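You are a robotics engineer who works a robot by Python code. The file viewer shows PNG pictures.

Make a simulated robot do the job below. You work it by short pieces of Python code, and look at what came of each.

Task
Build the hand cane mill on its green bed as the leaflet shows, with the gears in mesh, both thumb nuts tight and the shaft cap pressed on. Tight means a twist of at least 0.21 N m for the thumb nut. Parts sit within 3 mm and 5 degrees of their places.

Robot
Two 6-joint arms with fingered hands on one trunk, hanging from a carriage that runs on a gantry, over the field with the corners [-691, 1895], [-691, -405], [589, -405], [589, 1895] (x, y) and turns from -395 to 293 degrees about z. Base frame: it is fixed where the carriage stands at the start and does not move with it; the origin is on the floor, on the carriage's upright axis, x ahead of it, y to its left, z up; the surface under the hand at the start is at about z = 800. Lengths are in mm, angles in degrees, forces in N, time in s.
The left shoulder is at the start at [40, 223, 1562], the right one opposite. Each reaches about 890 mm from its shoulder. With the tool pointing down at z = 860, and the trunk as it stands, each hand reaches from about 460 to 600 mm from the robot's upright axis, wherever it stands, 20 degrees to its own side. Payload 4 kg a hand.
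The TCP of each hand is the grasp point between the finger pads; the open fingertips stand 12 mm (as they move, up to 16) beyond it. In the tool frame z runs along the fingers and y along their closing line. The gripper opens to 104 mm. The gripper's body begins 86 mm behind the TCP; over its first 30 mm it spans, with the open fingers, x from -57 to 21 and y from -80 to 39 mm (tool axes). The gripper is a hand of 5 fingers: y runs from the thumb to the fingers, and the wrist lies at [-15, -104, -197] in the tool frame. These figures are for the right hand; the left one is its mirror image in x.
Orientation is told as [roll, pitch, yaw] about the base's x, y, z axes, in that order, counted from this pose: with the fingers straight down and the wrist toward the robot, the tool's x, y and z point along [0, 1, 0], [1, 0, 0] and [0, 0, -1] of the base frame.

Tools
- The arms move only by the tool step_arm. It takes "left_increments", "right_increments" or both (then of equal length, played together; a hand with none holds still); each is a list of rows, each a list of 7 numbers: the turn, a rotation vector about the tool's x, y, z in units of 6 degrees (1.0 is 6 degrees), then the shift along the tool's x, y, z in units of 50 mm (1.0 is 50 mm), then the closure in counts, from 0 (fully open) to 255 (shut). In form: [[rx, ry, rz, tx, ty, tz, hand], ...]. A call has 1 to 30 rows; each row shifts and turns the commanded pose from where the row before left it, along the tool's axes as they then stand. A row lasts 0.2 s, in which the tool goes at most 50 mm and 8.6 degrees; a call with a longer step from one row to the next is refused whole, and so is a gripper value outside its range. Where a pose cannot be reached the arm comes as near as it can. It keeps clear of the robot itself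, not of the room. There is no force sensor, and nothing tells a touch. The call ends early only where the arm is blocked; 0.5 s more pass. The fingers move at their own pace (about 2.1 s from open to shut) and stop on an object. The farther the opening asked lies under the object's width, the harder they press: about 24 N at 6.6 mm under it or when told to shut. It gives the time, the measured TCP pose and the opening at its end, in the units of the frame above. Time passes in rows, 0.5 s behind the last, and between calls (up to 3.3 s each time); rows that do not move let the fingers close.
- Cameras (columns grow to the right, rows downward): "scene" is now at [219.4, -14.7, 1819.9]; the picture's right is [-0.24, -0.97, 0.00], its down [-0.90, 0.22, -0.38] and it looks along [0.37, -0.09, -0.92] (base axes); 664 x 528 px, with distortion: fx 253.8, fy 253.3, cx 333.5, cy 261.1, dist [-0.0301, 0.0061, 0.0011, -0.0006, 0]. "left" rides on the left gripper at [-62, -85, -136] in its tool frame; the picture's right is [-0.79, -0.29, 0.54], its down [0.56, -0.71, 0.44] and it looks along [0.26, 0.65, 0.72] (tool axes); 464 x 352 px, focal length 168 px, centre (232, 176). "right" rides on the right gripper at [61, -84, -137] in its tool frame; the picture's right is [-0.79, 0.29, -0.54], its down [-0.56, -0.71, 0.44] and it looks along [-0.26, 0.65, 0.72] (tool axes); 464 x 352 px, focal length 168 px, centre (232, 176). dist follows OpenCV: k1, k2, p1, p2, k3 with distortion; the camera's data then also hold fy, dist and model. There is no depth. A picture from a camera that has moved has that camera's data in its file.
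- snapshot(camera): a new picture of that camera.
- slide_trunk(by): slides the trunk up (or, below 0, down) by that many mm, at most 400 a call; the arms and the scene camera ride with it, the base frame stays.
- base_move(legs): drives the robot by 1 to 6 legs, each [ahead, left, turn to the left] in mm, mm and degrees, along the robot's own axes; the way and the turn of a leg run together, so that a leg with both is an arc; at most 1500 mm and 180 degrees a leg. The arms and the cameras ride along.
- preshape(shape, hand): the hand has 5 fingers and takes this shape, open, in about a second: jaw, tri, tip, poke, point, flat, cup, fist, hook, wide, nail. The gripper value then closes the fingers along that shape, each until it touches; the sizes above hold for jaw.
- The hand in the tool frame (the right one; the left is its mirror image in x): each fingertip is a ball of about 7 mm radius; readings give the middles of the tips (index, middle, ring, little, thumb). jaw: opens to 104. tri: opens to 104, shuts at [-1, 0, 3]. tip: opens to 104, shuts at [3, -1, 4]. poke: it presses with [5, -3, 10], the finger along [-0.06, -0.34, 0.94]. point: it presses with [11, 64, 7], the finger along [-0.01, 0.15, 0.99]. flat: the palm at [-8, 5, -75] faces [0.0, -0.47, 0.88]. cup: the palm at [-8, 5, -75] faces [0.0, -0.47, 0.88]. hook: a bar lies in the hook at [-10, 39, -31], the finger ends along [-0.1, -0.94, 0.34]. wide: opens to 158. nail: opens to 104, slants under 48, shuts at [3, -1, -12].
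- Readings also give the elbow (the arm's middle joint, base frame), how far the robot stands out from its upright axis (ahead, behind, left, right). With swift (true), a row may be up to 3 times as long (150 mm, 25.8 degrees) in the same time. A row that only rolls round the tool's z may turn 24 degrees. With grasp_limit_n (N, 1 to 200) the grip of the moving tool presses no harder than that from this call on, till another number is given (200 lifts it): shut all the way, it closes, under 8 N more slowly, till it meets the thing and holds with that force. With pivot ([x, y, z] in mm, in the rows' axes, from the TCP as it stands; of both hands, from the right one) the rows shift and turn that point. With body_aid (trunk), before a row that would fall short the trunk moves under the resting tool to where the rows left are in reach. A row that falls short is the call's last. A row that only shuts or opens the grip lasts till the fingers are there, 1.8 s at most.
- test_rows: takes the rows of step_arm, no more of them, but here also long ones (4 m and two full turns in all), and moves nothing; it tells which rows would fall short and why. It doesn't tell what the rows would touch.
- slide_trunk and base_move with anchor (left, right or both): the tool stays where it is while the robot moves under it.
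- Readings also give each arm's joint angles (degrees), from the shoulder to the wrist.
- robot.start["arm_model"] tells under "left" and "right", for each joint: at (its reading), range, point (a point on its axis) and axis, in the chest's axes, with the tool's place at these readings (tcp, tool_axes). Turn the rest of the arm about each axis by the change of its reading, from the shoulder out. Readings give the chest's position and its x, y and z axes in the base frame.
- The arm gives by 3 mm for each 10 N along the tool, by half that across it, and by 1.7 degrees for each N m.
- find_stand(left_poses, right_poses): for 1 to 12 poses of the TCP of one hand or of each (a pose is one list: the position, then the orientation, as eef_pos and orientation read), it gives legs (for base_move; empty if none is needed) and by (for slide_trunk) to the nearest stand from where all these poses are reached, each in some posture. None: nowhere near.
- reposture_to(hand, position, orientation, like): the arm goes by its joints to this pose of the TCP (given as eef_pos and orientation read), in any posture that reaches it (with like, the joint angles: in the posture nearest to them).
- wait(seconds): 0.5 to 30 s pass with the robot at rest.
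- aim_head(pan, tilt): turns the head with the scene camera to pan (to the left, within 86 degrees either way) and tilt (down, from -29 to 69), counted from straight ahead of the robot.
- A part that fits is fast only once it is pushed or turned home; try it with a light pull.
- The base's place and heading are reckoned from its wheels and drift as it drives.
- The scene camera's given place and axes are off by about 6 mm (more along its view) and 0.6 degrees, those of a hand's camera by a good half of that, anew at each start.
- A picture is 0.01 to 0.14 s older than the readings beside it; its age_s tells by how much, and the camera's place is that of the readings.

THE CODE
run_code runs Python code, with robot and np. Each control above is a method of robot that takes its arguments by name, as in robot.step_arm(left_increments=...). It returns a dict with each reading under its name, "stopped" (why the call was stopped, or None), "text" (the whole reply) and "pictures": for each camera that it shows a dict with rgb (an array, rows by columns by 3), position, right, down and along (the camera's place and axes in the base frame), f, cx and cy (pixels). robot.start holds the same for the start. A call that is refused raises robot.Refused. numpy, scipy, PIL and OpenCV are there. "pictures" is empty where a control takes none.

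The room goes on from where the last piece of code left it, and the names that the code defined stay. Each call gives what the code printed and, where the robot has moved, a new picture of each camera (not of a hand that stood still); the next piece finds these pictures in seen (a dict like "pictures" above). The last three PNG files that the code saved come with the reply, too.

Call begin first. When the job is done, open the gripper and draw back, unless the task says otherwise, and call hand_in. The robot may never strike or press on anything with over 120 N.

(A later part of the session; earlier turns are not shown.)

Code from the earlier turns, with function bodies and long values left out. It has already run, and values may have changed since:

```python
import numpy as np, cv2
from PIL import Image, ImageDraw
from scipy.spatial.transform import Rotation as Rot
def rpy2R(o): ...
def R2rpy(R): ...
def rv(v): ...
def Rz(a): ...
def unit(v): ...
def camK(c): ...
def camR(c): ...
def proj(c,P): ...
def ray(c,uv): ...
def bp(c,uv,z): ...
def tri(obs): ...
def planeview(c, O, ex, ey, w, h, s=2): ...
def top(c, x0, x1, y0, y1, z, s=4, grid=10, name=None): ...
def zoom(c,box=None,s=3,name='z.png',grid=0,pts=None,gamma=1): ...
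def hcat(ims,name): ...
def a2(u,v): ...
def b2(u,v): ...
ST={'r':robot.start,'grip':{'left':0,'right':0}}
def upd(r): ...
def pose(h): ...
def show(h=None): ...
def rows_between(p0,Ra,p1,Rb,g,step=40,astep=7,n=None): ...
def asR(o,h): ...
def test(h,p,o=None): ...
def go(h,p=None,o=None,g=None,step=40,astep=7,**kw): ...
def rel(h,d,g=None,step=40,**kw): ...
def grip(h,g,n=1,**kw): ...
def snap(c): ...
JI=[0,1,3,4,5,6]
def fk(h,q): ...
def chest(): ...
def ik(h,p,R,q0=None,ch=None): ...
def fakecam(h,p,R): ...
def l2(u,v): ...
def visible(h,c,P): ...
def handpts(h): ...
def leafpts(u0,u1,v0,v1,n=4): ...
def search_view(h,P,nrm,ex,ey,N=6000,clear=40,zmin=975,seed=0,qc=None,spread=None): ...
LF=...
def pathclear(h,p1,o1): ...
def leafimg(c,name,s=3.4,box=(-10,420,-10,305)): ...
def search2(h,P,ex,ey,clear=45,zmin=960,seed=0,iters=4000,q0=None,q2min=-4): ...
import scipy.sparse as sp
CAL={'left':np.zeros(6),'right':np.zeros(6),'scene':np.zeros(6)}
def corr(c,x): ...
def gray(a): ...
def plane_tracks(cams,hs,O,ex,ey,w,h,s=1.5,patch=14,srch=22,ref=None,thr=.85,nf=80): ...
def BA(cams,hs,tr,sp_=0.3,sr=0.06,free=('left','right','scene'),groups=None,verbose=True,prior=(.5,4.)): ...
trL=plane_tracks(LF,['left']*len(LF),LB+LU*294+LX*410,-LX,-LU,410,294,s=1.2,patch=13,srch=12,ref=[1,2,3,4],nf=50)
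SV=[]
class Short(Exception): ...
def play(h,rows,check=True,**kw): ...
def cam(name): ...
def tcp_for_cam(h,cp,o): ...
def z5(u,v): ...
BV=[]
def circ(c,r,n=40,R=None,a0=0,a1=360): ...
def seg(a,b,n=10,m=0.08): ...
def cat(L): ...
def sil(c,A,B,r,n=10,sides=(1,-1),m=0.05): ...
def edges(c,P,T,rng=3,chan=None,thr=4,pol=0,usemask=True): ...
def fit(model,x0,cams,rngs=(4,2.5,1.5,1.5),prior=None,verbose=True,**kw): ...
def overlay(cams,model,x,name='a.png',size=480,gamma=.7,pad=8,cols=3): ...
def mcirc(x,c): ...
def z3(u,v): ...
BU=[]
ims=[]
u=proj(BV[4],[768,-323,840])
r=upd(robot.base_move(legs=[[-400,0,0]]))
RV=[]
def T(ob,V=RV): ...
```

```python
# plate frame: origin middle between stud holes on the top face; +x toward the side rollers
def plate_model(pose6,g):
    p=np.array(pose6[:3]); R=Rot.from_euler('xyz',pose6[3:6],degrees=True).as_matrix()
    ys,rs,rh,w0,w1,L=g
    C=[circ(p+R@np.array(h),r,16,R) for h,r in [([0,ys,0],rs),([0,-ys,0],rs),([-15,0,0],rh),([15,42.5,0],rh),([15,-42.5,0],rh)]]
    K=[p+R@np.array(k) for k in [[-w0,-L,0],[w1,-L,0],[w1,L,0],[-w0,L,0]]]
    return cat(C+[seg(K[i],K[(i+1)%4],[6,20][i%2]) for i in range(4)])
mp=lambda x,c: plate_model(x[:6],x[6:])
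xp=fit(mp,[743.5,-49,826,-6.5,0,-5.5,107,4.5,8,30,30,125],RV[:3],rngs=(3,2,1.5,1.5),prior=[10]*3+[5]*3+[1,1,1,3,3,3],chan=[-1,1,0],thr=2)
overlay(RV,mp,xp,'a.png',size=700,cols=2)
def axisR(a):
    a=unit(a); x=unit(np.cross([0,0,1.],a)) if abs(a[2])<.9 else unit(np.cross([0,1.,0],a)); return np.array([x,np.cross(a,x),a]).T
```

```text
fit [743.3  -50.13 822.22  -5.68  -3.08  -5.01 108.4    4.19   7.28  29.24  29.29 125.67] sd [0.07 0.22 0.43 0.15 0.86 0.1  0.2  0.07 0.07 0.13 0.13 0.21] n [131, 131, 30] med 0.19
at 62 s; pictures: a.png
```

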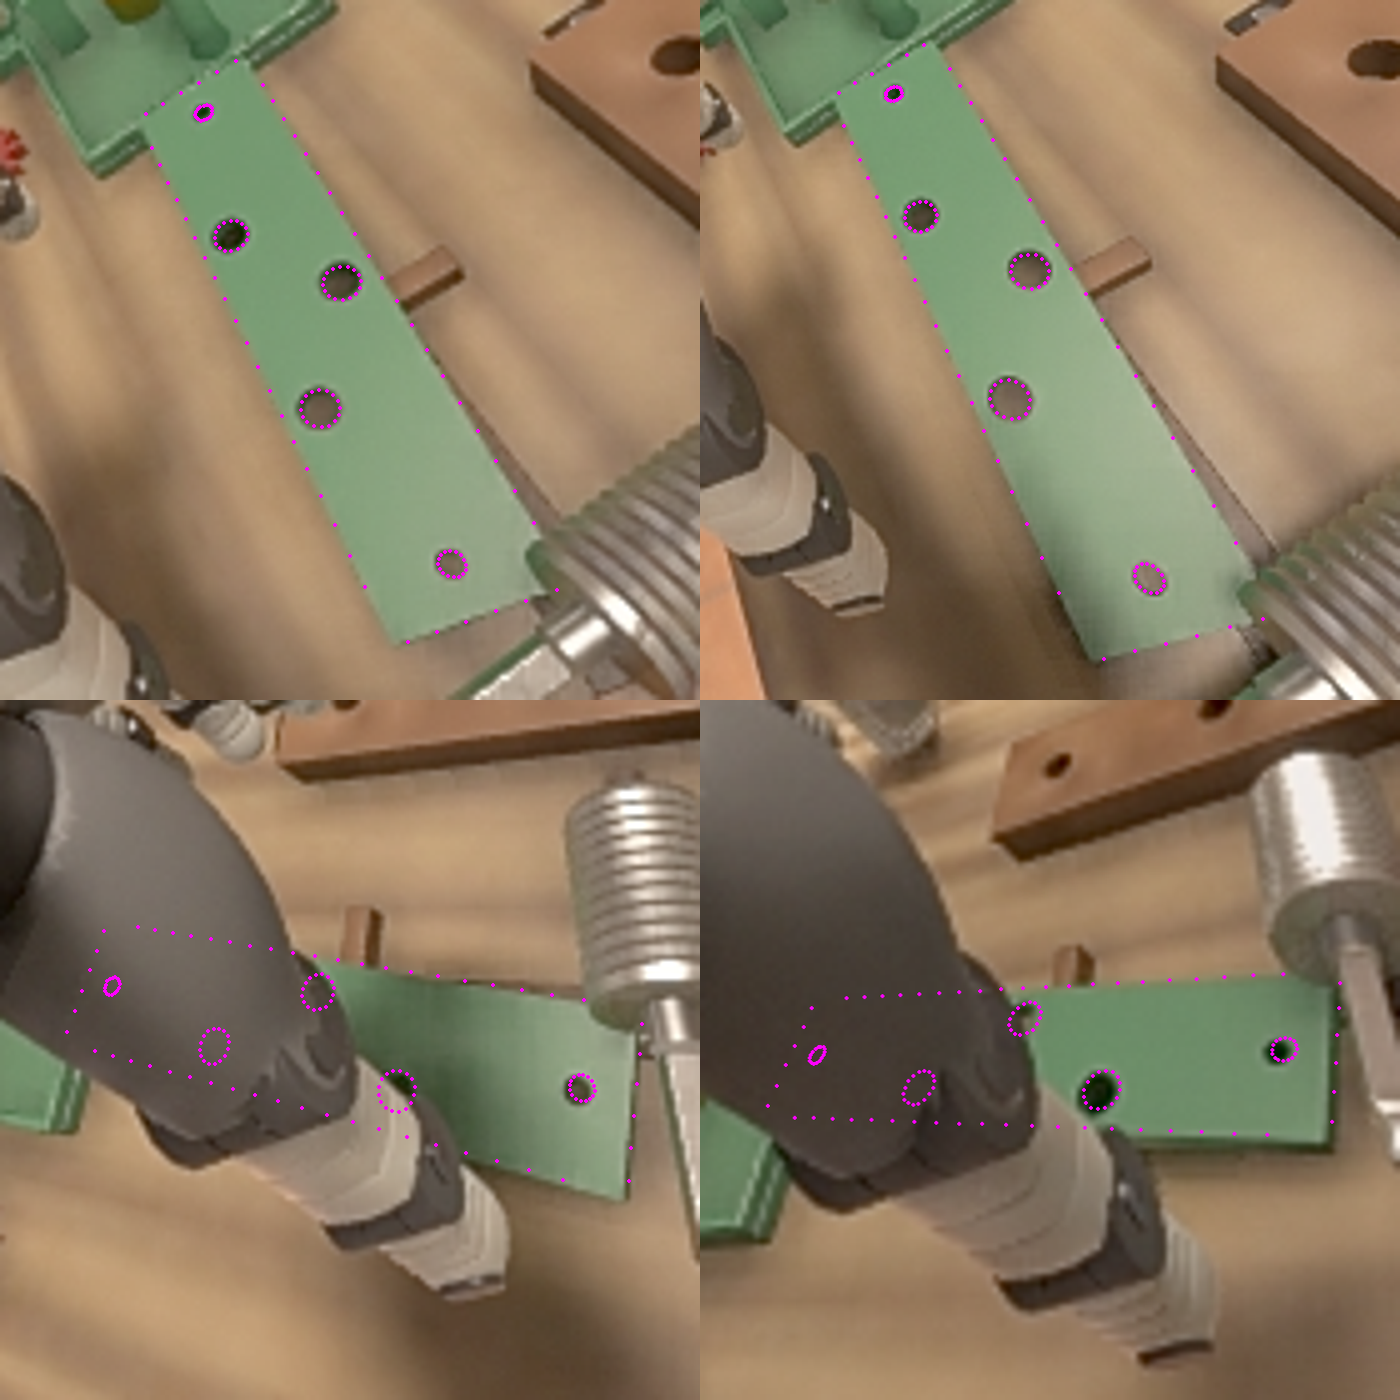

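```python
lib=r'''
def jointfit(sets,free=('left',),sp_=0.3,sr=0.07,rngs=(3,2,1.5),extra=None,verbose=True,heprior=(.5,4.)):
    # sets: list of dict(cams, items=[(model,x0,prior,kw)]); shares hand-eye; per-view noise
    x=[np.concatenate([CAL[k] for k in free])] if free else [np.zeros(0)]; pr=[np.array(([heprior[0]]*3+[heprior[1]]*3)*len(free))]; off=6*len(free); jobs=[]; vo=[]; io=[]
    for S in sets:
        v=[]
        for c in S['cams']:
            v.append(off); off+=6; x.append(np.zeros(6)); pr.append([sr]*3+[sp_]*3)
        vo.append(v); o=[]
        for m,x0,p,kw in S['items']:
            o.append((off,len(x0))); x.append(np.array(x0,float)); pr.append(p)
            for c,k in zip(S['cams'],v): jobs.append((c,k,m,off,len(x0),kw))
            off+=len(x0)
        io.append(o)
    x=np.concatenate(x); pr=np.concatenate(pr); x0=x.copy(); x0[:6*len(free)]=0
    def gc(x,c,k):
        h=c['h']; he=x[6*free.index(h):][:6] if h in free else CAL[h]
        return corr(corr(dict(c,**{q:c['raw'][q] for q in('position','right','down','along')}),he),x[k:k+6])
    for rng in rngs:
        E=[]
        for c,k,m,o,n,kw in jobs:
            cc=gc(x,c,k); E.append(edges(cc,*m(x[o:o+n],cc),rng,**kw))
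        for it in range(4):
            H=np.diag(1/pr**2); g=(x-x0)/pr**2; allr=[]
            if extra is not None:
                H[:6*len(free),:6*len(free)]+=extra[1]; g[:6*len(free)]+=extra[1]@(x[:6*len(free)]-extra[0])
            for (c,k,m,o,n,kw),(e,nn,ok) in zip(jobs,E):
                if ok.sum()<4: continue
                idx=(list(range(6*free.index(c['h']),6*free.index(c['h'])+6)) if c['h'] in free else [])+list(range(k,k+6))+list(range(o,o+n))
                def f(y):
                    cc=gc(y,c,k); return ((proj(cc,m(y[o:o+n],cc)[0])-e)*nn).sum(1)[ok]
                r=f(x); J=np.zeros((len(r),len(idx)))
                for a,i in enumerate(idx):
                    y=x.copy(); y[i]+=1e-3; J[:,a]=(f(y)-r)/1e-3
                w=1/(1+(r/.4)**2)/.5**2; allr.append(r)
                H[np.ix_(idx,idx)]+=J.T@(J*w[:,None]); g[idx]+=J.T@(w*r)
            x=x-np.linalg.solve(H,g)
    C=np.linalg.inv(H); sd=np.sqrt(np.diag(C))
    if verbose:
        print('med',np.median(abs(np.concatenate(allr))))
        for i,k in enumerate(free): print(k,x[6*i:6*i+6],'+-',sd[6*i:6*i+6])
        for v in vo: print(np.array([x[k:k+6] for k in v]))
    return {k:x[6*i:6*i+6] for i,k in enumerate(free)},[[x[o:o+n] for o,n in oo] for oo in io],[[gc(x,c,k) for c,k in zip(S['cams'],v)] for S,v in zip(sets,vo)]
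def recal(c): 
    d=corr(c['raw'],CAL[c['h']]); return dict(c,**{q:d[q] for q in('position','right','down','along')})
RED=dict(chan=[1,-.5,0],thr=3); GRN=dict(chan=[-1,1,0],thr=2); LUM=dict(chan=[.4,.4,.2],thr=3)
'''
open('lib7.py','w').write(lib); exec(lib)
pc=[10,10,10,3]
setB=dict(cams=BV,items=[(mcirc,b,pc,RED) for b in BU]+[(mcirc,[772,-532,820,16],pc,dict(chan=[.5,.5,-1],thr=3)),(mcirc,[559.4,-434.9,819.6,16],pc,dict(chan=[.5,.5,-1],thr=3))])
setR=dict(cams=RV,items=[(mp,xp,[10]*3+[5]*3+[1,1,1,3,3,3],GRN)]+[(mcirc,[586,y,822.5,8],pc,LUM) for y in(-54.8,33.3,121.7)])
he2,xs,cs=jointfit([setB,setR])
for a in xs:
    for b in a: print(b)
overlay(cs[0],lambda x,c:cat([mcirc(b,c) for b in xs[0][3:4]]),None,'a.png',size=300,cols=5)
```

```text
med 0.0962458087174041
left [-0.33  0.32  0.22 -4.58 -2.3   1.68] +- [0.16 0.13 0.16 1.09 0.99 1.29]
[[-0.03  0.02  0.02  0.31  0.05  0.18]
 [ 0.02 -0.02  0.   -0.21 -0.06 -0.15]
 [-0.01 -0.01  0.03 -0.08  0.12 -0.09]
 [ 0.02  0.07 -0.01  0.17 -0.12 -0.  ]
 [ 0.02 -0.01 -0.05 -0.12 -0.08  0.07]]
[[-0.01 -0.03  0.02 -0.01  0.06  0.09]
 [-0.03  0.03 -0.02 -0.01  0.02 -0.21]
 [ 0.02 -0.01  0.03 -0.03 -0.04  0.19]
 [-0.   -0.03 -0.01 -0.05  0.03 -0.07]]
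[ 722.11 -365.27  835.86   18.09]
[ 692.86 -322.62  836.46   18.1 ]
[ 722.78 -280.56  836.5    18.08]
[ 768.43 -531.43  819.7    14.52]
[ 556.56 -431.62  817.77   14.68]
[740.95 -50.52 822.1   -5.43  -1.    -5.91 108.42   4.04   7.3   29.27  29.41 125.7 ]
[584.38 -52.48 822.44   8.56]
[584.6   36.12 822.03   8.64]
[585.36 124.92 822.36   8.31]
at 62 s; pictures: a.png
```

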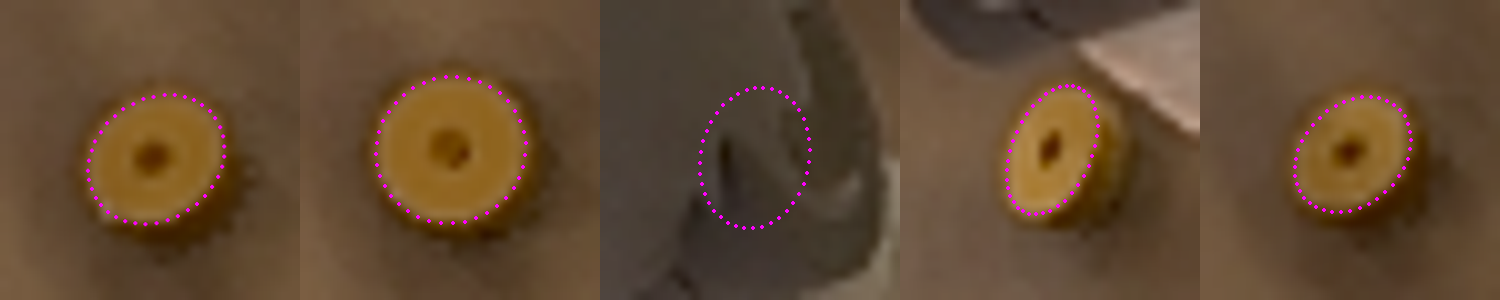

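```python
def BA2(raws,hs,tr,free=('left',),sp_=0.3,sr=0.07,intr=False,pp=0.0,verbose=True,sig=.15,heprior=(.5,4.)):
    names=list(free); n=len(raws); m=len(tr)
    ci=np.array([j for t in tr for j,_ in t[1]]); pi=np.array([i for i,t in enumerate(tr) for _ in t[1]]); uv=np.array([u for t in tr for _,u in t[1]])
    a=6*len(names); b=a+6*n; g=b+3
    def getc(x,j):
        he=x[6*names.index(hs[j]):][:6] if hs[j] in names else CAL[hs[j]]
        c=corr(corr(raws[j],he),x[a+6*j:a+6*j+6]); c['cx']=c['cx']+pp+x[b]; c['cy']=c['cy']+pp+x[b+1]; c['f']=c['f']+x[b+2]; return c
    def f(x):
        P=x[g:].reshape(-1,3); r=np.zeros_like(uv)
        for j in range(n):
            k=ci==j
            if k.any(): r[k]=proj(getc(x,j),P[pi[k]])-uv[k]
        return r.ravel()
    pr=np.r_[([heprior[0]]*3+[heprior[1]]*3)*len(names),([sr]*3+[sp_]*3)*n,[2 if intr else 1e-3]*3,np.full(3*m,100.)]
    x=np.r_[np.concatenate([CAL[k] for k in names]),np.zeros(g-a),np.array([t[0] for t in tr]).ravel()]; x0=x.copy(); x0[:a]=0; no=len(ci)
    for it in range(25):
        r=f(x); Jc=np.zeros((len(r),g))
        for k in range(g):
            x2=x.copy(); x2[k]+=1e-4; Jc[:,k]=(f(x2)-r)/1e-4
        rows=[];cols=[];vals=[]
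        for k in range(3):
            x2=x.copy(); x2[g+k::3]+=1e-4; d=(f(x2)-r)/1e-4
            rows+=list(range(2*no)); cols+=list(np.repeat(3*pi+k,2)); vals+=list(d)
        J=sp.hstack([sp.csr_matrix(Jc),sp.csr_matrix((vals,(rows,cols)),shape=(len(r),3*m))]).tocsr()
        nr=np.repeat(np.linalg.norm(r.reshape(-1,2),axis=1),2); s_=max(sig,3*.6**it); w=1/(1+(nr/(2*s_))**2)/s_**2
        H=(J.T@sp.diags(w)@J).toarray()+np.diag(1/pr**2); gr=J.T@(w*r)+(x-x0)/pr**2
        dx=-np.linalg.solve(H,gr); x=x+dx
        if it>8 and abs(dx[:g]).max()<2e-3: break
    C=np.linalg.inv(H); sd=np.sqrt(np.diag(C))
    if verbose:
        print('obs',no,'median px',np.median(nr),'it',it,'intr',x[b:g],sd[b:g])
        for i,k in enumerate(names): print(k,x[6*i:6*i+6],'+-',sd[6*i:6*i+6])
        print(x[a:b].reshape(-1,6))
    return {k:x[6*i:6*i+6] for i,k in enumerate(names)},np.linalg.inv(C[:a,:a]),x[g:].reshape(-1,3)
r1=BA2(LF,['left']*7,trL,intr=True)
r2=BA2(LF,['left']*7,trL,pp=-.5)
```

```text
obs 876 median px 0.0338284765078374 it 9 intr [-0.32 -0.31 -0.04] [0.24 0.14 0.18]
left [-0.65 -0.27 -0.16 -4.75 -2.68 -0.2 ] +- [0.09 0.09 0.1  0.53 0.6  0.88]
[[ 0.   -0.06 -0.04 -0.25 -0.09  0.21]
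 [-0.06  0.1   0.11  0.31  0.32 -0.12]
 [-0.19 -0.08 -0.2  -0.31  0.21 -0.24]
 [ 0.02  0.04  0.02  0.01  0.05 -0.22]
 [ 0.07 -0.03  0.05  0.18 -0.08  0.27]
 [ 0.03  0.01 -0.    0.21 -0.25  0.07]
 [ 0.11  0.02  0.06 -0.18 -0.19  0.02]]
obs 876 median px 0.033890072698269685 it 9 intr [0. 0. 0.] [0. 0. 0.]
left [-0.6  -0.32 -0.16 -4.89 -2.8  -0.53] +- [0.08 0.08 0.1  0.52 0.57 0.68]
[[ 0.   -0.06 -0.04 -0.24 -0.08  0.25]
 [-0.06  0.1   0.11  0.31  0.3  -0.17]
 [-0.2  -0.07 -0.2  -0.4   0.16 -0.3 ]
 [ 0.02  0.03  0.02  0.07  0.08 -0.2 ]
 [ 0.07 -0.04  0.04  0.18 -0.05  0.33]
 [ 0.04  0.01 -0.    0.2  -0.26  0.08]
 [ 0.11  0.02  0.06 -0.14 -0.17 -0.  ]]
at 62 s; pictures: none, as the robot has not moved
```

```python
def snap(c):
    p=dict(robot.snapshot(camera=c)['pictures'][c])
    if c!='scene': p['cx']=p['cx']-.5; p['cy']=p['cy']-.5
    return p
for c in BV+RV+SV:
    c['cx']=c['raw']['cx']=231.5; c['cy']=c['raw']['cy']=175.5
r2=BA2(LF,['left']*7,trL,pp=-.5,sr=.12,sp_=.4,verbose=False,heprior=(5,40))
print(r2[0])
he2,xs,cs=jointfit([setB,setR],extra=(r2[0]['left'],r2[1]),sr=.12,sp_=.4)
CAL['left']=he2['left']; BVc,RVc=cs
for a in xs:
    for b in a: print(b)
print(fk('left',ST['r']['left_joint angles'])[0]@chest()[1].T+chest()[0],pose('left')[0])
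```

```text
{'left': array([-0.57, -0.32, -0.09, -5.12, -2.91, -0.85])}
med 0.08978087018833625
left [-0.44 -0.18 -0.04 -5.2  -3.57 -0.67] +- [0.1  0.09 0.12 0.58 0.57 0.73]
[[-0.04  0.02  0.02  0.37 -0.04  0.26]
 [ 0.08 -0.1   0.04 -0.46 -0.1  -0.2 ]
 [-0.05  0.03  0.07  0.02  0.22 -0.14]
 [ 0.06  0.16 -0.02  0.24 -0.22  0.02]
 [ 0.01  0.07 -0.13 -0.   -0.1   0.12]]
[[-0.   -0.04  0.01  0.04  0.    0.1 ]
 [-0.03 -0.03 -0.01 -0.25  0.01 -0.21]
 [ 0.02  0.03  0.04  0.06 -0.02  0.33]
 [ 0.07  0.01 -0.03  0.04 -0.05 -0.09]]
[ 722.57 -366.02  836.32   18.16]
[ 692.86 -323.49  836.88   18.16]
[ 722.56 -281.06  836.89   18.13]
[ 770.5  -532.79  819.8    14.63]
[ 557.1  -433.87  818.4    14.72]
[742.43 -50.92 823.94  -5.56  -1.2   -5.46 108.45   4.05   7.29  29.31  29.47 125.77]
[586.   -53.91 824.61   8.54]
[585.59  34.53 824.1    8.64]
[585.98 123.5  824.88   8.3 ]
[829.82  99.76 999.85] [ 829.7  101.2 1001.4]
at 62 s; pictures: none, as the robot has not moved
```

```python
def axR(az,el,spin=0):
    a=np.array([np.cos(np.radians(el))*np.cos(np.radians(az)),np.cos(np.radians(el))*np.sin(np.radians(az)),np.sin(np.radians(el))])
    return axisR(a)@Rz(spin)
def facing(c,P,T,cen,a,sgn):
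    # keep rim points that are visible
    if sgn*((c['position']-cen)@a)>0: return P,T
    n=P-cen; k=((c['position']-P)*n).sum(1)>0; P=P.copy(); P[~k]=c['position']-c['along']*100+1e-3
    return P,T
def rim(c,cen,R,r,sgn,n=32):
    return facing(c,*circ(cen,r,n,R),cen,R[:,2],sgn)
def mlong(x,c):
    p=x[:3]; R=axR(x[3],x[4]); a=R[:,2]; r,L,Lt,rt,rs,Ls=x[5:11]
    return cat([sil(c,p-a*L,p,r,14),rim(c,p,R,r,1),rim(c,p-a*L,R,r,-1),sil(c,p+a*(Lt-10),p+a*(Lt-2),rt,4),sil(c,p+a*3,p+a*10,rs,3),sil(c,p-a*(L+Ls-2),p-a*(L+8),rs,3)])
def overlay(cams,model,x,name='a.png',size=480,gamma=.7,pad=8,cols=3):
    ims=[]
    for c in cams:
        P=model(x,c)[0]; P=P[(P-c['position'])@c['along']>10]; uv=proj(c,P); lo=uv.min(0)-pad; hi=uv.max(0)+pad; m=(lo+hi)/2; w=max(hi-lo)
        if not np.isfinite(w) or w>600: continue
        s=max(1,int(round(size/w))); w=size/s
        ims.append(zoom(c,(m[0]-w/2,m[1]-w/2,m[0]+w/2,m[1]+w/2),s,None,pts=P,gamma=gamma).resize((size,size)))
    rows=(len(ims)+cols-1)//cols; o=Image.new('RGB',(size*min(cols,len(ims)),size*rows))
    for i,im in enumerate(ims): o.paste(im,(size*(i%cols),size*(i//cols)))
    o.save(name)
xl=fit(mlong,[725,92,836,10,6,25,64,83,3,7,20],RVc,rngs=(3,2,1.5),prior=[5,5,5,5,5,2,4,.01,.3,.3,.01])
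overlay(RVc,mlong,xl,size=700,cols=2)
```

```text
fit [727.68  90.71 833.01  10.6    7.51  24.64  66.97  83.     1.3    7.7   20.  ] sd [0.06 0.04 0.19 0.05 0.15 0.04 0.11 0.01 0.1  0.08 0.01] n [83, 65, 85, 80] med 0.22
at 62 s; pictures: a.png
```

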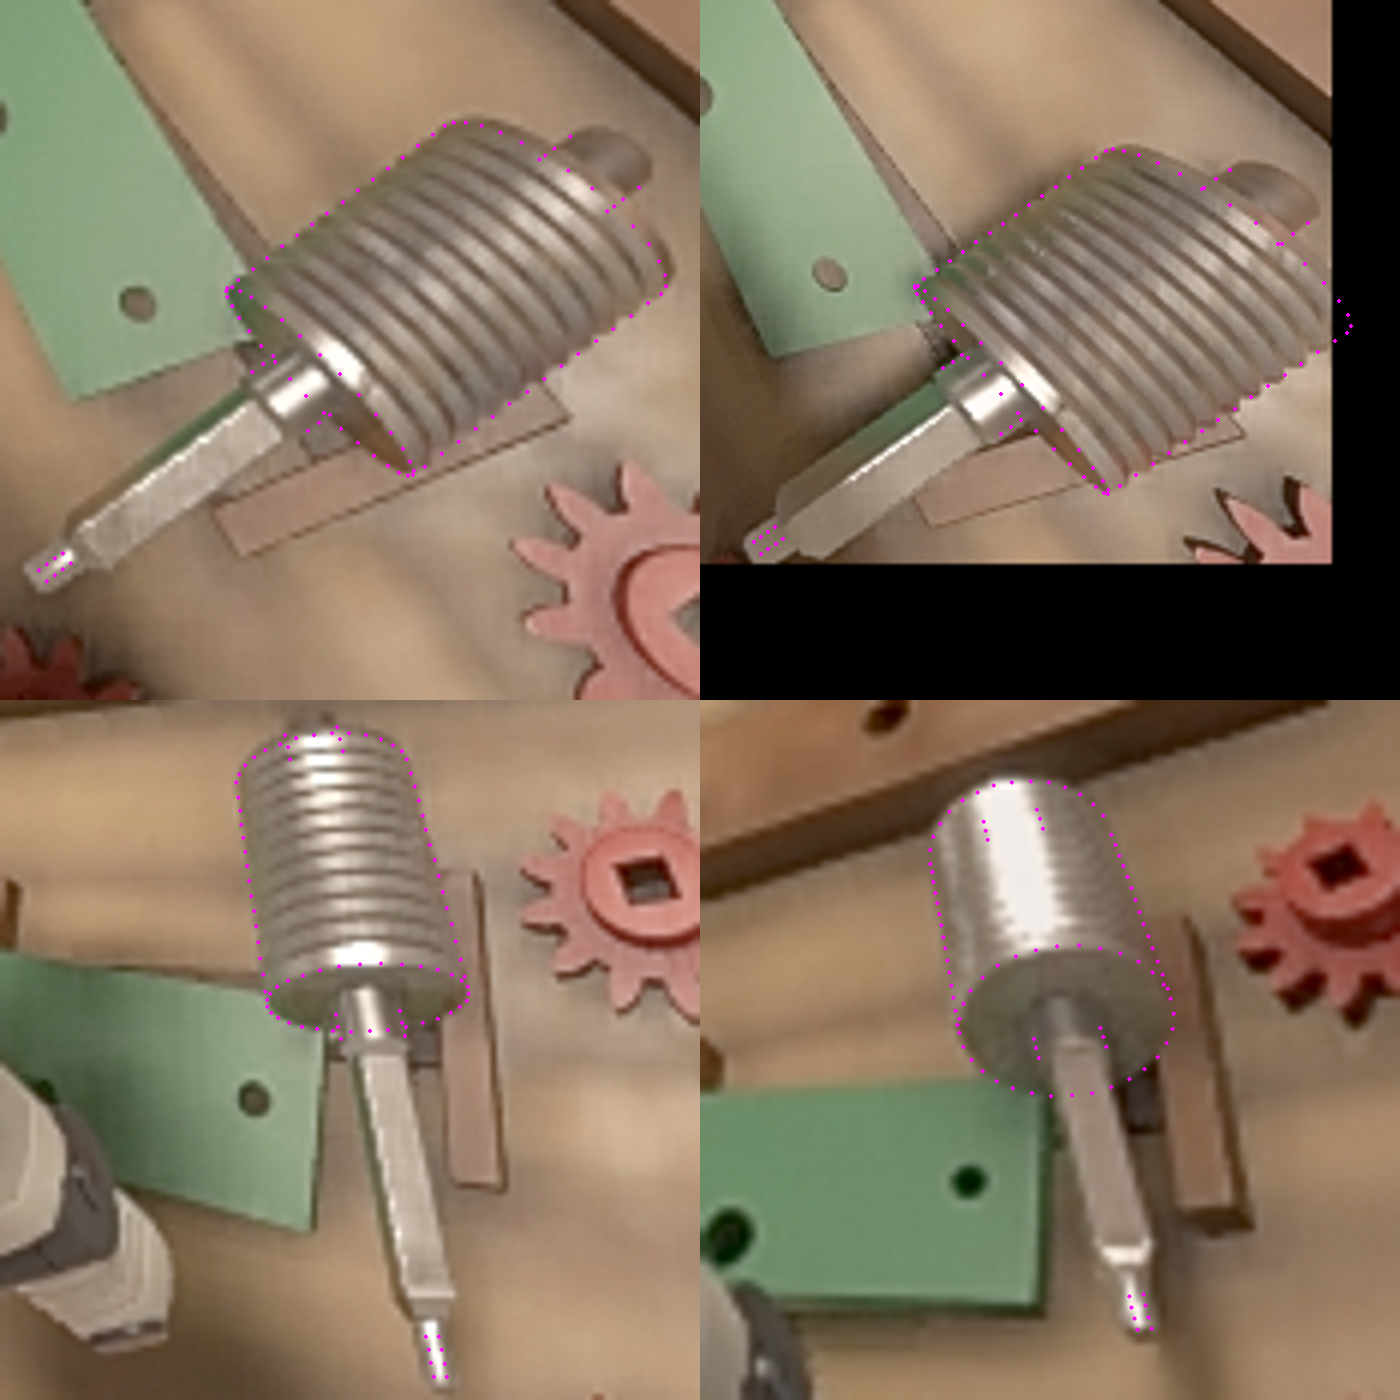

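```python
lib=r'''
def chest_of(b): return np.array([b[0],b[1],b[3]],float),Rz(b[2])
QN={'right':[10,10,0,80,0,-50,0],'left':[10,10,0,80,0,-50,0]}
def ikb(h,p,R,b,seeds=None):
    best=None
    for q0 in seeds or [QN[h],[10,20,0,70,60,-60,-60],[10,20,0,70,-60,-60,60]]:
        q,e=ik(h,p,R,q0,chest_of(b))
        if best is None or e<best[1]-.5: best=(q,e)
        if e<.5: break
    return best
def margin(q):
    return min(q[1]+10,q[3]-12,138-q[3],112-abs(q[5]),(abs(q[5])-8),160-abs(q[4]),168-abs(q[6]),q[0]+40)
def stands(h,poses,xs,ys,hs,zs,k=6):
    out=[]
    for x in xs:
      for y in ys:
        for hd in hs:
          for z in zs:
            m=1e3; qs=[]; q0=None
            for p,R in poses:
                c,C=chest_of((x,y,hd,z)); w=C.T@(p+R@[-15 if h=='right' else 15,-104,-197]-c); w[1]*=(-1 if h=='right' else 1)
                d=np.linalg.norm(w-[40,223,0])
                if d>690 or d<250 or w[1]<60: m=-99; break
                q,e=ikb(h,p,R,(x,y,hd,z),q0); q0=[q]; qs.append(q); m=min(m,margin(q) if e<1 else -e)
                if m<0: break
            if m>0: out.append((round(m,1),(x,y,hd,z),qs))
    out.sort(key=lambda a:-a[0])
    for o in out[:k]: print(o[0],o[1],*[np.round(q[JI]).astype(int) for q in o[2]])
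    return out
def frame(x=None,y=None,z=None):
    if x is None: x=np.cross(y,z)
    if y is None: y=np.cross(z,x)
    if z is None: z=np.cross(x,y)
    return np.array([unit(x),unit(y),unit(z)]).T
def cs_(a): return np.cos(np.radians(a)),np.sin(np.radians(a))
def base_to(x,y,hd):
    c,C=chest(); h0=np.degrees(np.arctan2(C[1,0],C[0,0])); d=C.T@np.array([x-c[0],y-c[1],0]); dh=(hd-h0+180)%360-180
    return d[:2],dh
def drive(x,y,**kw):
    d,_=base_to(x,y,0); return upd(robot.base_move(legs=[[float(d[0]),float(d[1]),0]],**kw))
def turn(hd,**kw):
    _,dh=base_to(0,0,hd); return upd(robot.base_move(legs=[[0,0,float(dh)]],**kw))
'''
open('lib8.py','w').write(lib); exec(lib)
a=axR(xl[3],xl[4])[:,2]; ty=unit(np.cross(a,[0,0,1])); nn=np.cross(ty,a); print(a,ty,nn)
cp,sp0=cs_(45); Rpick=frame(y=ty,z=-sp0*a-cp*nn); ppick=xl[:3]-a*32
print(R2rpy(Rpick),ppick)
o1=stands('right',[(ppick,Rpick),(ppick+[0,0,150],Rpick)],[380,480,580],[350,450,550,650],[0,-20,-40,-60],[1450,1560])
def Rins(az,phi=45):
    c,s=cs_(az); cp,sp_=cs_(phi); return frame(y=[s,-c,0],z=[c*cp,s*cp,-sp_])
o2=stands('right',[(np.array([693,-323,872.]),Rins(15)),(np.array([693,-323,1000.]),Rins(15))],[100,200,300],[-100,0,100],[0,-20,20],[1450,1560])
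```

```text
[0.97 0.18 0.13] [ 0.18 -0.98  0.  ] [-0.13 -0.02  0.99]
[-37.49   0.   -79.4 ] [696.49  84.88 828.83]
14.9 (480, 650, -20, 1450) [ 15   5  45 -48 -75  64] [ 10   7  81 -44 -97  42]
13.3 (480, 550, 0, 1560) [  6   7  32 -40 -70  89] [-11  11  84 -33 -99  69]
12.8 (580, 650, -20, 1450) [ -2  10  66 -42 -77  61] [ -6  15  98 -36 -99  43]
12.4 (580, 550, 0, 1560) [-12   8  51 -38 -72  89] [-28  12  96 -31 -97  74]
12.1 (580, 650, 0, 1560) [ -6  17  38 -31 -62  87] [-28  28  90 -15 -91  77]
8.5 (580, 550, -20, 1560) [  4   0  35 -58 -66  85] [-10  -1  84 -52 -86  56]
17.8 (200, -100, 20, 1560) [-10   8  73 121  43 -27] [-21  15 106 141  59 -47]
16.3 (200, 100, 0, 1450) [ -6  13  69 -50 -24 137] [-11  17 100 -24 -47 110]
15.9 (100, 0, 20, 1450) [ -8  17  69 -50 -39 152] [-14  23  99 -30 -59 133]
15.4 (100, -100, 20, 1450) [ -3   5  68 -59 -44 150] [ -6   5  98 -43 -61 125]
13.7 (100, -100, 20, 1560) [  7  10  53 121  38 -27] [ -5  18  91 146  57 -51]
12.0 (100, 100, 0, 1450) [ 13  11  47 -58 -20 141] [  7  12  83 -24 -45 105]
at 62 s; pictures: none, as the robot has not moved
```

```python
def local(p,o=(0,0,0)):
    c,C=chest(); return c+C@np.array(p,float), C@rpy2R(o)
def park(h,z=-330):
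    s=1 if h=='left' else -1
    p,R=local([490,s*360,z]); go(h,p,R)
go('left',[860,60,1120],[0,0,-110]); park('left'); park('right')
turn(-10); drive(500,590); upd(robot.slide_trunk(by=-50)); show()
print(ik('right',ppick,Rpick))
```

```text
left [1046.3, 858.6, 1180.3] [-0.2, 0.0, -9.8] w 103.8 jaw q [8.7, 25.2, 0.0, 120.9, 22.2, -90.1, 12.6] elb [679.0, 935.1, 1208.0]
right [923.8, 149.2, 1180.7] [0.1, 0.0, -9.7] w 103.7 jaw q [8.4, 25.9, 0.0, 121.0, 22.6, -89.8, 13.0] elb [552.1, 203.5, 1209.0]
base [501.0, 590.7, -10.0] chest [501.6, 590.4, 1511.7] t 72.0
(array([  4.3 ,   6.42,   0.  ,  46.67, -43.17, -74.83,  76.11]), np.float64(6.146082025266932e-13))
at 72 s; pictures: scene, right, left
```

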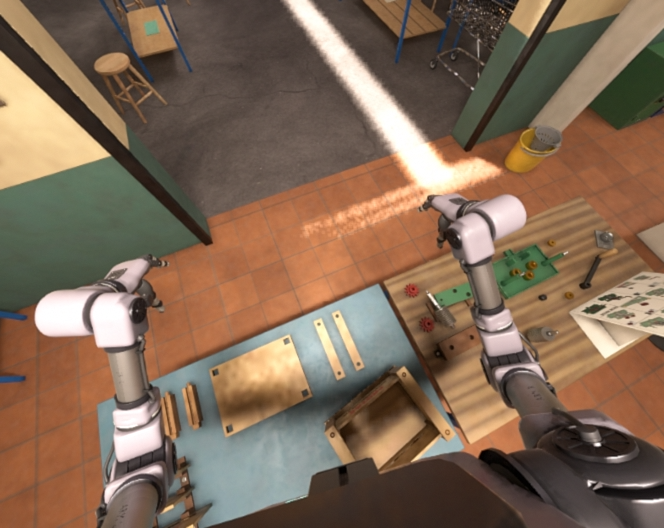

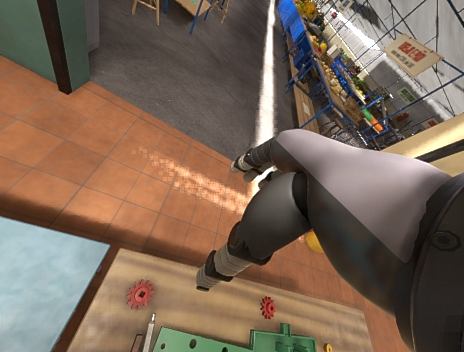

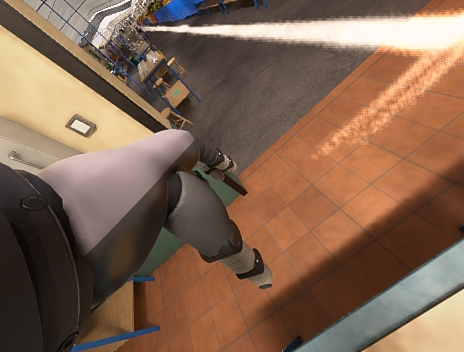

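```python
def pick_views(h,Pts,oris,pr,zmin=930,n=400,seed=0,qmax=60):
    rng=np.random.default_rng(seed); out=[]; q0=np.array(ST['r'][h+'_joint angles'])
    for o in oris:
        R=asR(o,h); cand=[]
        for i in range(n):
            p=rng.uniform(pr[0],pr[1]); H=handpts(h)@R.T+p
            if H[:,2].min()<zmin: continue
            c=fakecam(h,p,R); ok,uv=visible(h,c,Pts)
            cand.append((ok.mean()*3-np.linalg.norm(c['position']-Pts.mean(0))/300,p,ok.mean()))
        cand.sort(key=lambda a:-a[0])
        for s,p,v in cand[:25]:
            q,e=ik(h,p,R,q0)
            if e<1 and margin(q)>3: out.append((p,R)); print(o if np.size(o)==3 else R2rpy(R),p,v,q); q0=q; break
    return out
Pts=np.array([[586,-54,824],[586,35,824],[586,124,824],[752,57,813],[732,-159,835],[728,-50,824],[690,85,850],[808,106,845],[836,140,820]])
VW=pick_views('right',Pts,[[0,0,-10],[0,25,-40],[0,0,-60],[-20,20,-80],[-37.5,0,-79],[-10,0,-110]],([600,-50,950],[900,250,1080]))
```

```text
[0, 25, -40] [740.94  -9.22 984.73] 0.8888888888888888 [-12.85  48.41   0.    91.9   41.36 -68.3   33.58]
[0, 0, -60] [ 726.38   -2.29 1002.42] 0.8888888888888888 [-31.27  45.42   0.   105.44   1.31 -57.38  79.77]
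[-20, 20, -80] [ 689.57   37.94 1002.1 ] 1.0 [-14.01  36.95   0.   103.02  14.48 -98.45  67.34]
[-37.5, 0, -79] [665.31 126.71 955.68] 1.0 [-11.9    4.28   0.    89.92 -43.39 -95.97  58.91]
[-10, 0, -110] [679.15 138.85 972.83] 1.0 [ -15.33    7.87    0.    103.36  -27.54 -103.42   95.04]
at 72 s; pictures: none, as the robot has not moved
```

```python
def look(h):
    upd(robot.wait(seconds=.5)); return cam(h)
RW=[]
for p,R in VW:
    try:
        go('right',p,R); RW.append(look('right'))
    except Short as e: print(p,e)
show('right')
mall=lambda x,c: cat([mp(xs[1][0],c)]+[mcirc(b,c) for b in xs[1][1:]])
overlay(RW,mall,None,size=520)
```

```text
right [679.6, 138.9, 974.7] [-10.5, -0.1, -110.3] w 103.7 jaw q [-15.0, 7.7, 0.0, 103.1, -27.6, -104.0, 94.9] elb [438.2, 326.3, 1176.2]
at 83 s; pictures: scene, right, a.png
```

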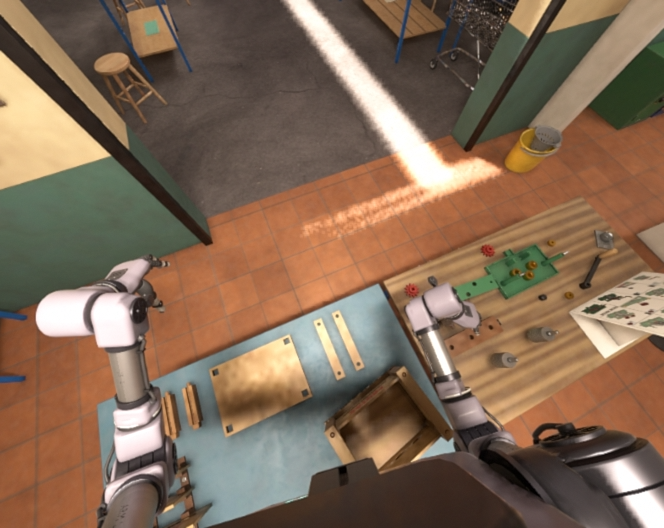

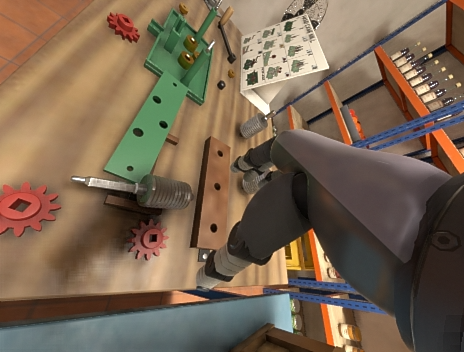

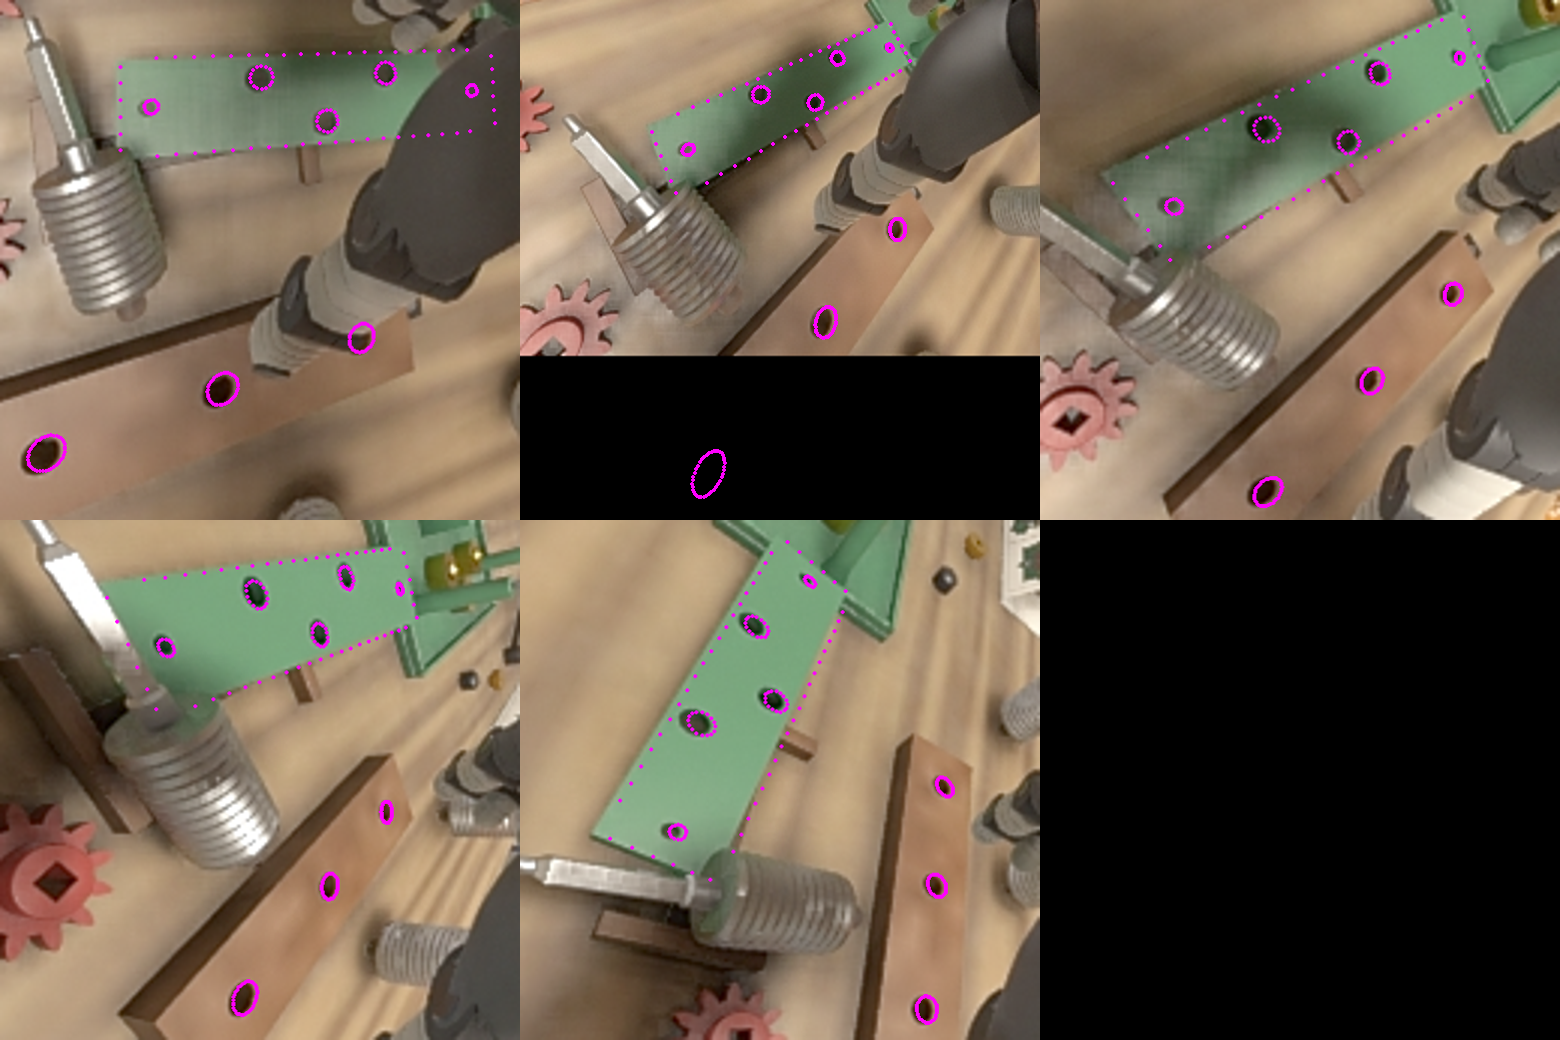

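```python
setW=dict(cams=RW,items=[(mp,xs[1][0],[10]*3+[5]*3+[.3,.3,.3,.3,.3,.3],GRN)]+[(mcirc,b,[10,10,10,.3],LUM) for b in xs[1][1:]]+[(mlong,np.r_[xl[:8],3,7,20],[10,10,10,5,5,.3,.5,.01,.01,.01,.01],{})])
he3,xs3,cs3=jointfit([setW],free=('right',),sr=.12,sp_=.4,rngs=(4,3,2,1.5))
for b in xs3[0]: print(b)
CAL['right']=he3['right']
overlay(cs3[0],lambda x,c:cat([mp(xs3[0][0],c),mlong(xs3[0][-1],c)]),None,size=520)
r=upd(robot.preshape(shape='tri',hand='right')); print(r['right_fingertips'],r['right_width'])
for g in (60,90):
    r=grip('right',g); print(g,r['right_fingertips'],r['right_width'],r['right_eef_pos'])
```

```text
med 0.11304207050893438
right [-0.12  0.14 -0.27  0.8  -2.48  0.05] +- [0.18 0.17 0.19 1.   0.81 1.05]
[[ 0.16  0.    0.07  0.06 -0.26  0.2 ]
 [ 0.07 -0.08 -0.09  0.14 -0.08 -0.29]
 [-0.11  0.13  0.03  0.2   0.18 -0.24]
 [-0.01 -0.07 -0.05 -0.3   0.06  0.29]
 [-0.12  0.02  0.03 -0.08  0.08  0.04]]
[744.82 -50.35 824.86  -5.49  -0.15  -5.46 108.39   3.97   7.23  29.27  29.27 125.47]
[588.01 -53.76 825.39   8.3 ]
[588.03  35.02 825.53   8.48]
[587.57 123.69 825.16   8.43]
[729.88  90.73 832.87  10.32   7.45  24.7   67.09  83.     3.     7.    20.  ]
[[11.2, 58.0, 2.6], [-9.7, 59.8, 4.0], [-25.8, -6.8, -48.6], [-42.0, -9.0, -56.3], [0.4, -59.1, 1.8]] 104.3
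60 [[9.7, 47.6, 3.9], [-10.1, 47.7, 4.1], [-26.4, -6.6, -55.1], [-42.0, -9.7, -62.0], [-0.2, -47.3, 2.4]] 78.8 [679.6, 138.9, 974.7]
90 [[8.9, 40.8, 4.0], [-10.0, 39.9, 4.6], [-26.3, -8.0, -55.2], [-42.0, -9.7, -62.0], [0.1, -41.1, 2.8]] 67.0 [679.6, 138.9, 974.7]
at 86 s; pictures: scene, right, a.png
```

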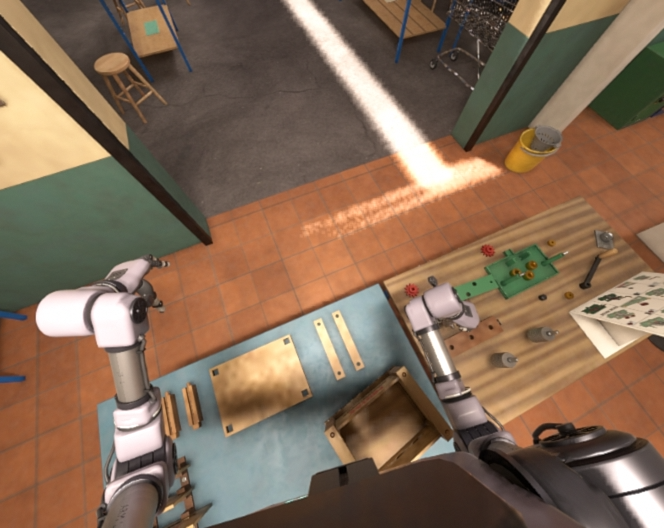

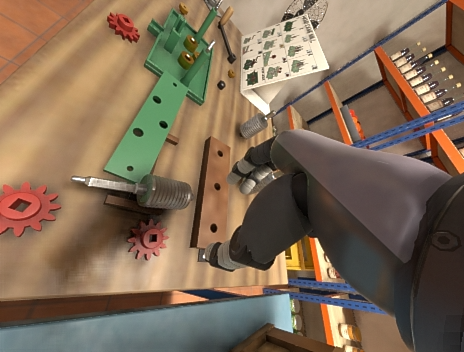

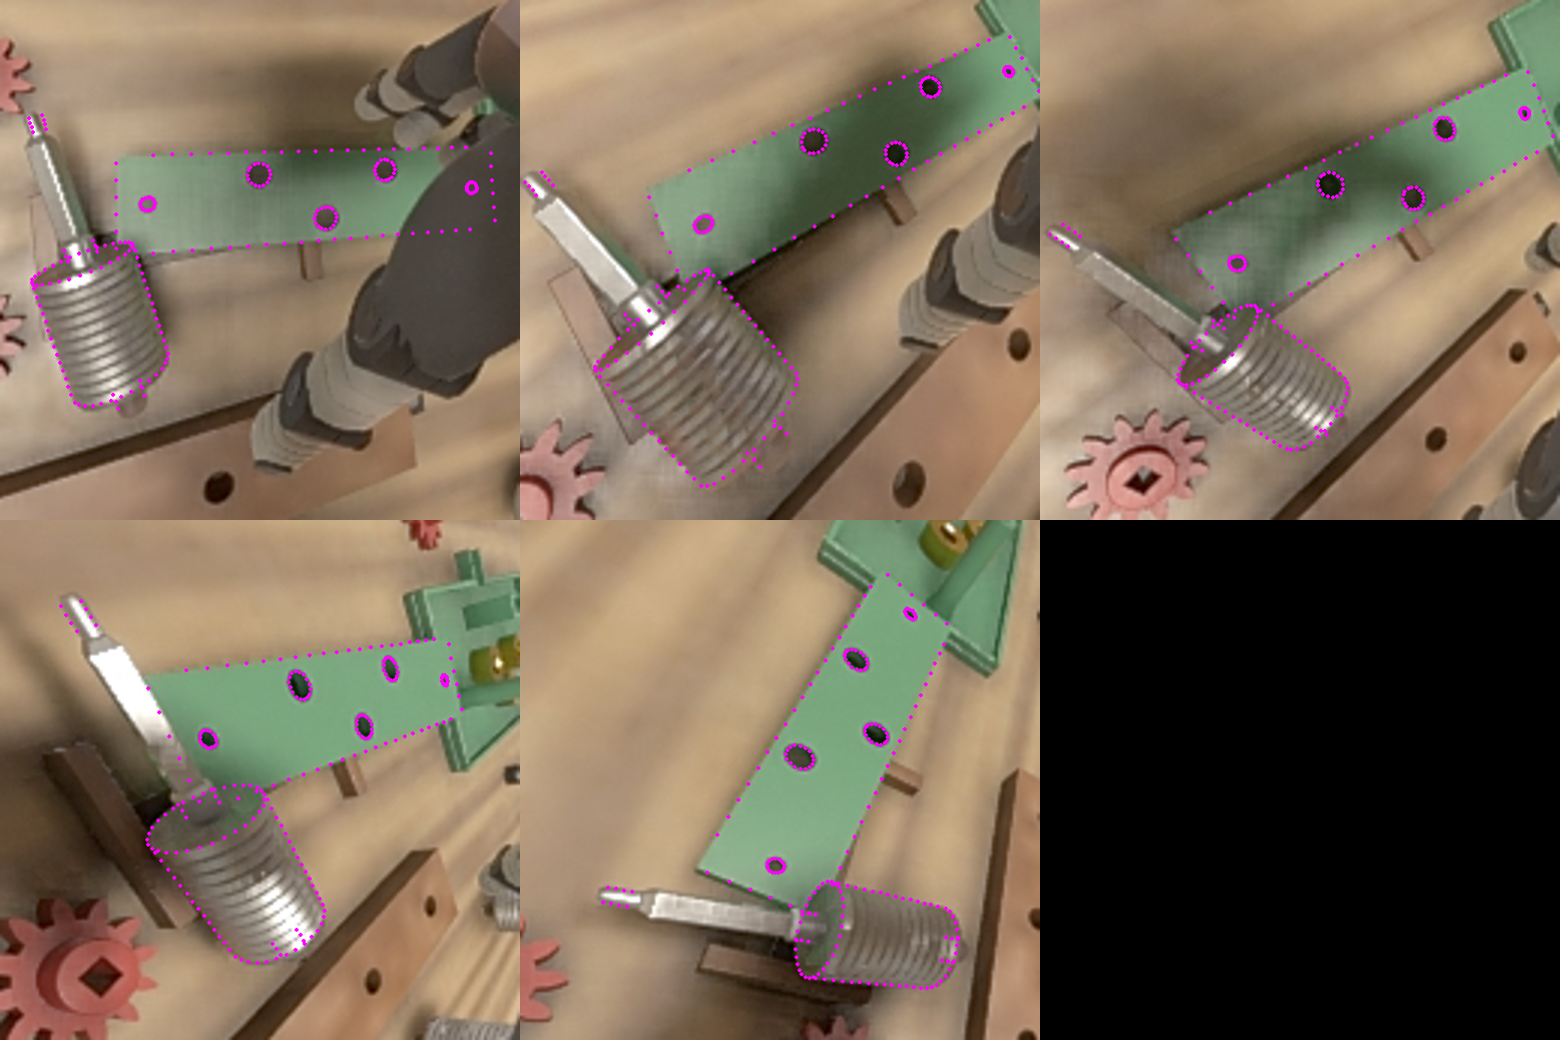

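```python
lib=r'''
def perr(h,p,R):
    p0,Ra=pose(h); return np.array(p)-p0, np.degrees(Rot.from_matrix(R@Ra.T).as_rotvec())
def goto(h,p,o=None,tol=.5,atol=.25,n=3,verbose=True,**kw):
    R=asR(o,h); go(h,p,R,**kw)
    for i in range(n):
        e,w=perr(h,p,R)
        if np.linalg.norm(e)<tol and np.linalg.norm(w)<atol: break
        if np.linalg.norm(e)>8: print('large error, no correction'); break
        go(h,p,R)
    e,w=perr(h,p,R)
    if verbose: print('err',e,w)
def look(h):
    upd(robot.wait(seconds=.5)); return cam(h)
def tips(h):
    p,R=pose(h); return np.array(ST['r'][h+'_fingertips'])@R.T+p
def gfor(w): return float(np.clip((104-w)/0.41,0,255))
'''
open('lib9.py','w').write(lib); exec(lib)
xl2=xs3[0][-1]
a=axR(xl2[3],xl2[4])[:,2]; ty=unit(np.cross(a,[0,0,1])); nn=np.cross(ty,a)
Rpick=frame(y=ty,z=-sp0*a-cp*nn); ppick=xl2[:3]-a*30-Rpick[:,2]*1.5
print(ppick)
grip('right',72)
go('right',ppick+[0,0,130],Rpick); goto('right',ppick+[0,0,55],Rpick); show('right')
c=look('right'); x=fit(mlong,xl2,[c],prior=[3,3,1,2,2]+[.01]*6); 
zoom(c,(80,100,320,320),5,'a.png',pts=np.r_[mlong(xl2,c)[0],tips('right')])
```

```text
[701.52  85.57 830.17]
err [-0.68 -0.33 -1.53] [-0.01  0.05 -0.18]
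right [702.2, 85.9, 886.7] [-37.5, 0.0, -79.5] w 74.4 tri q [-0.7, 6.9, 0.0, 64.8, -40.8, -84.8, 67.4] elb [523.7, 320.6, 1169.3]
fit [729.43  90.54 833.37   9.87   6.85  24.7   67.09  83.     3.     7.    20.  ] sd [0.23 0.21 0.25 0.11 0.14 0.01 0.01 0.01 0.01 0.01 0.01] n [77] med 0.19
at 91 s; pictures: scene, right, a.png
```

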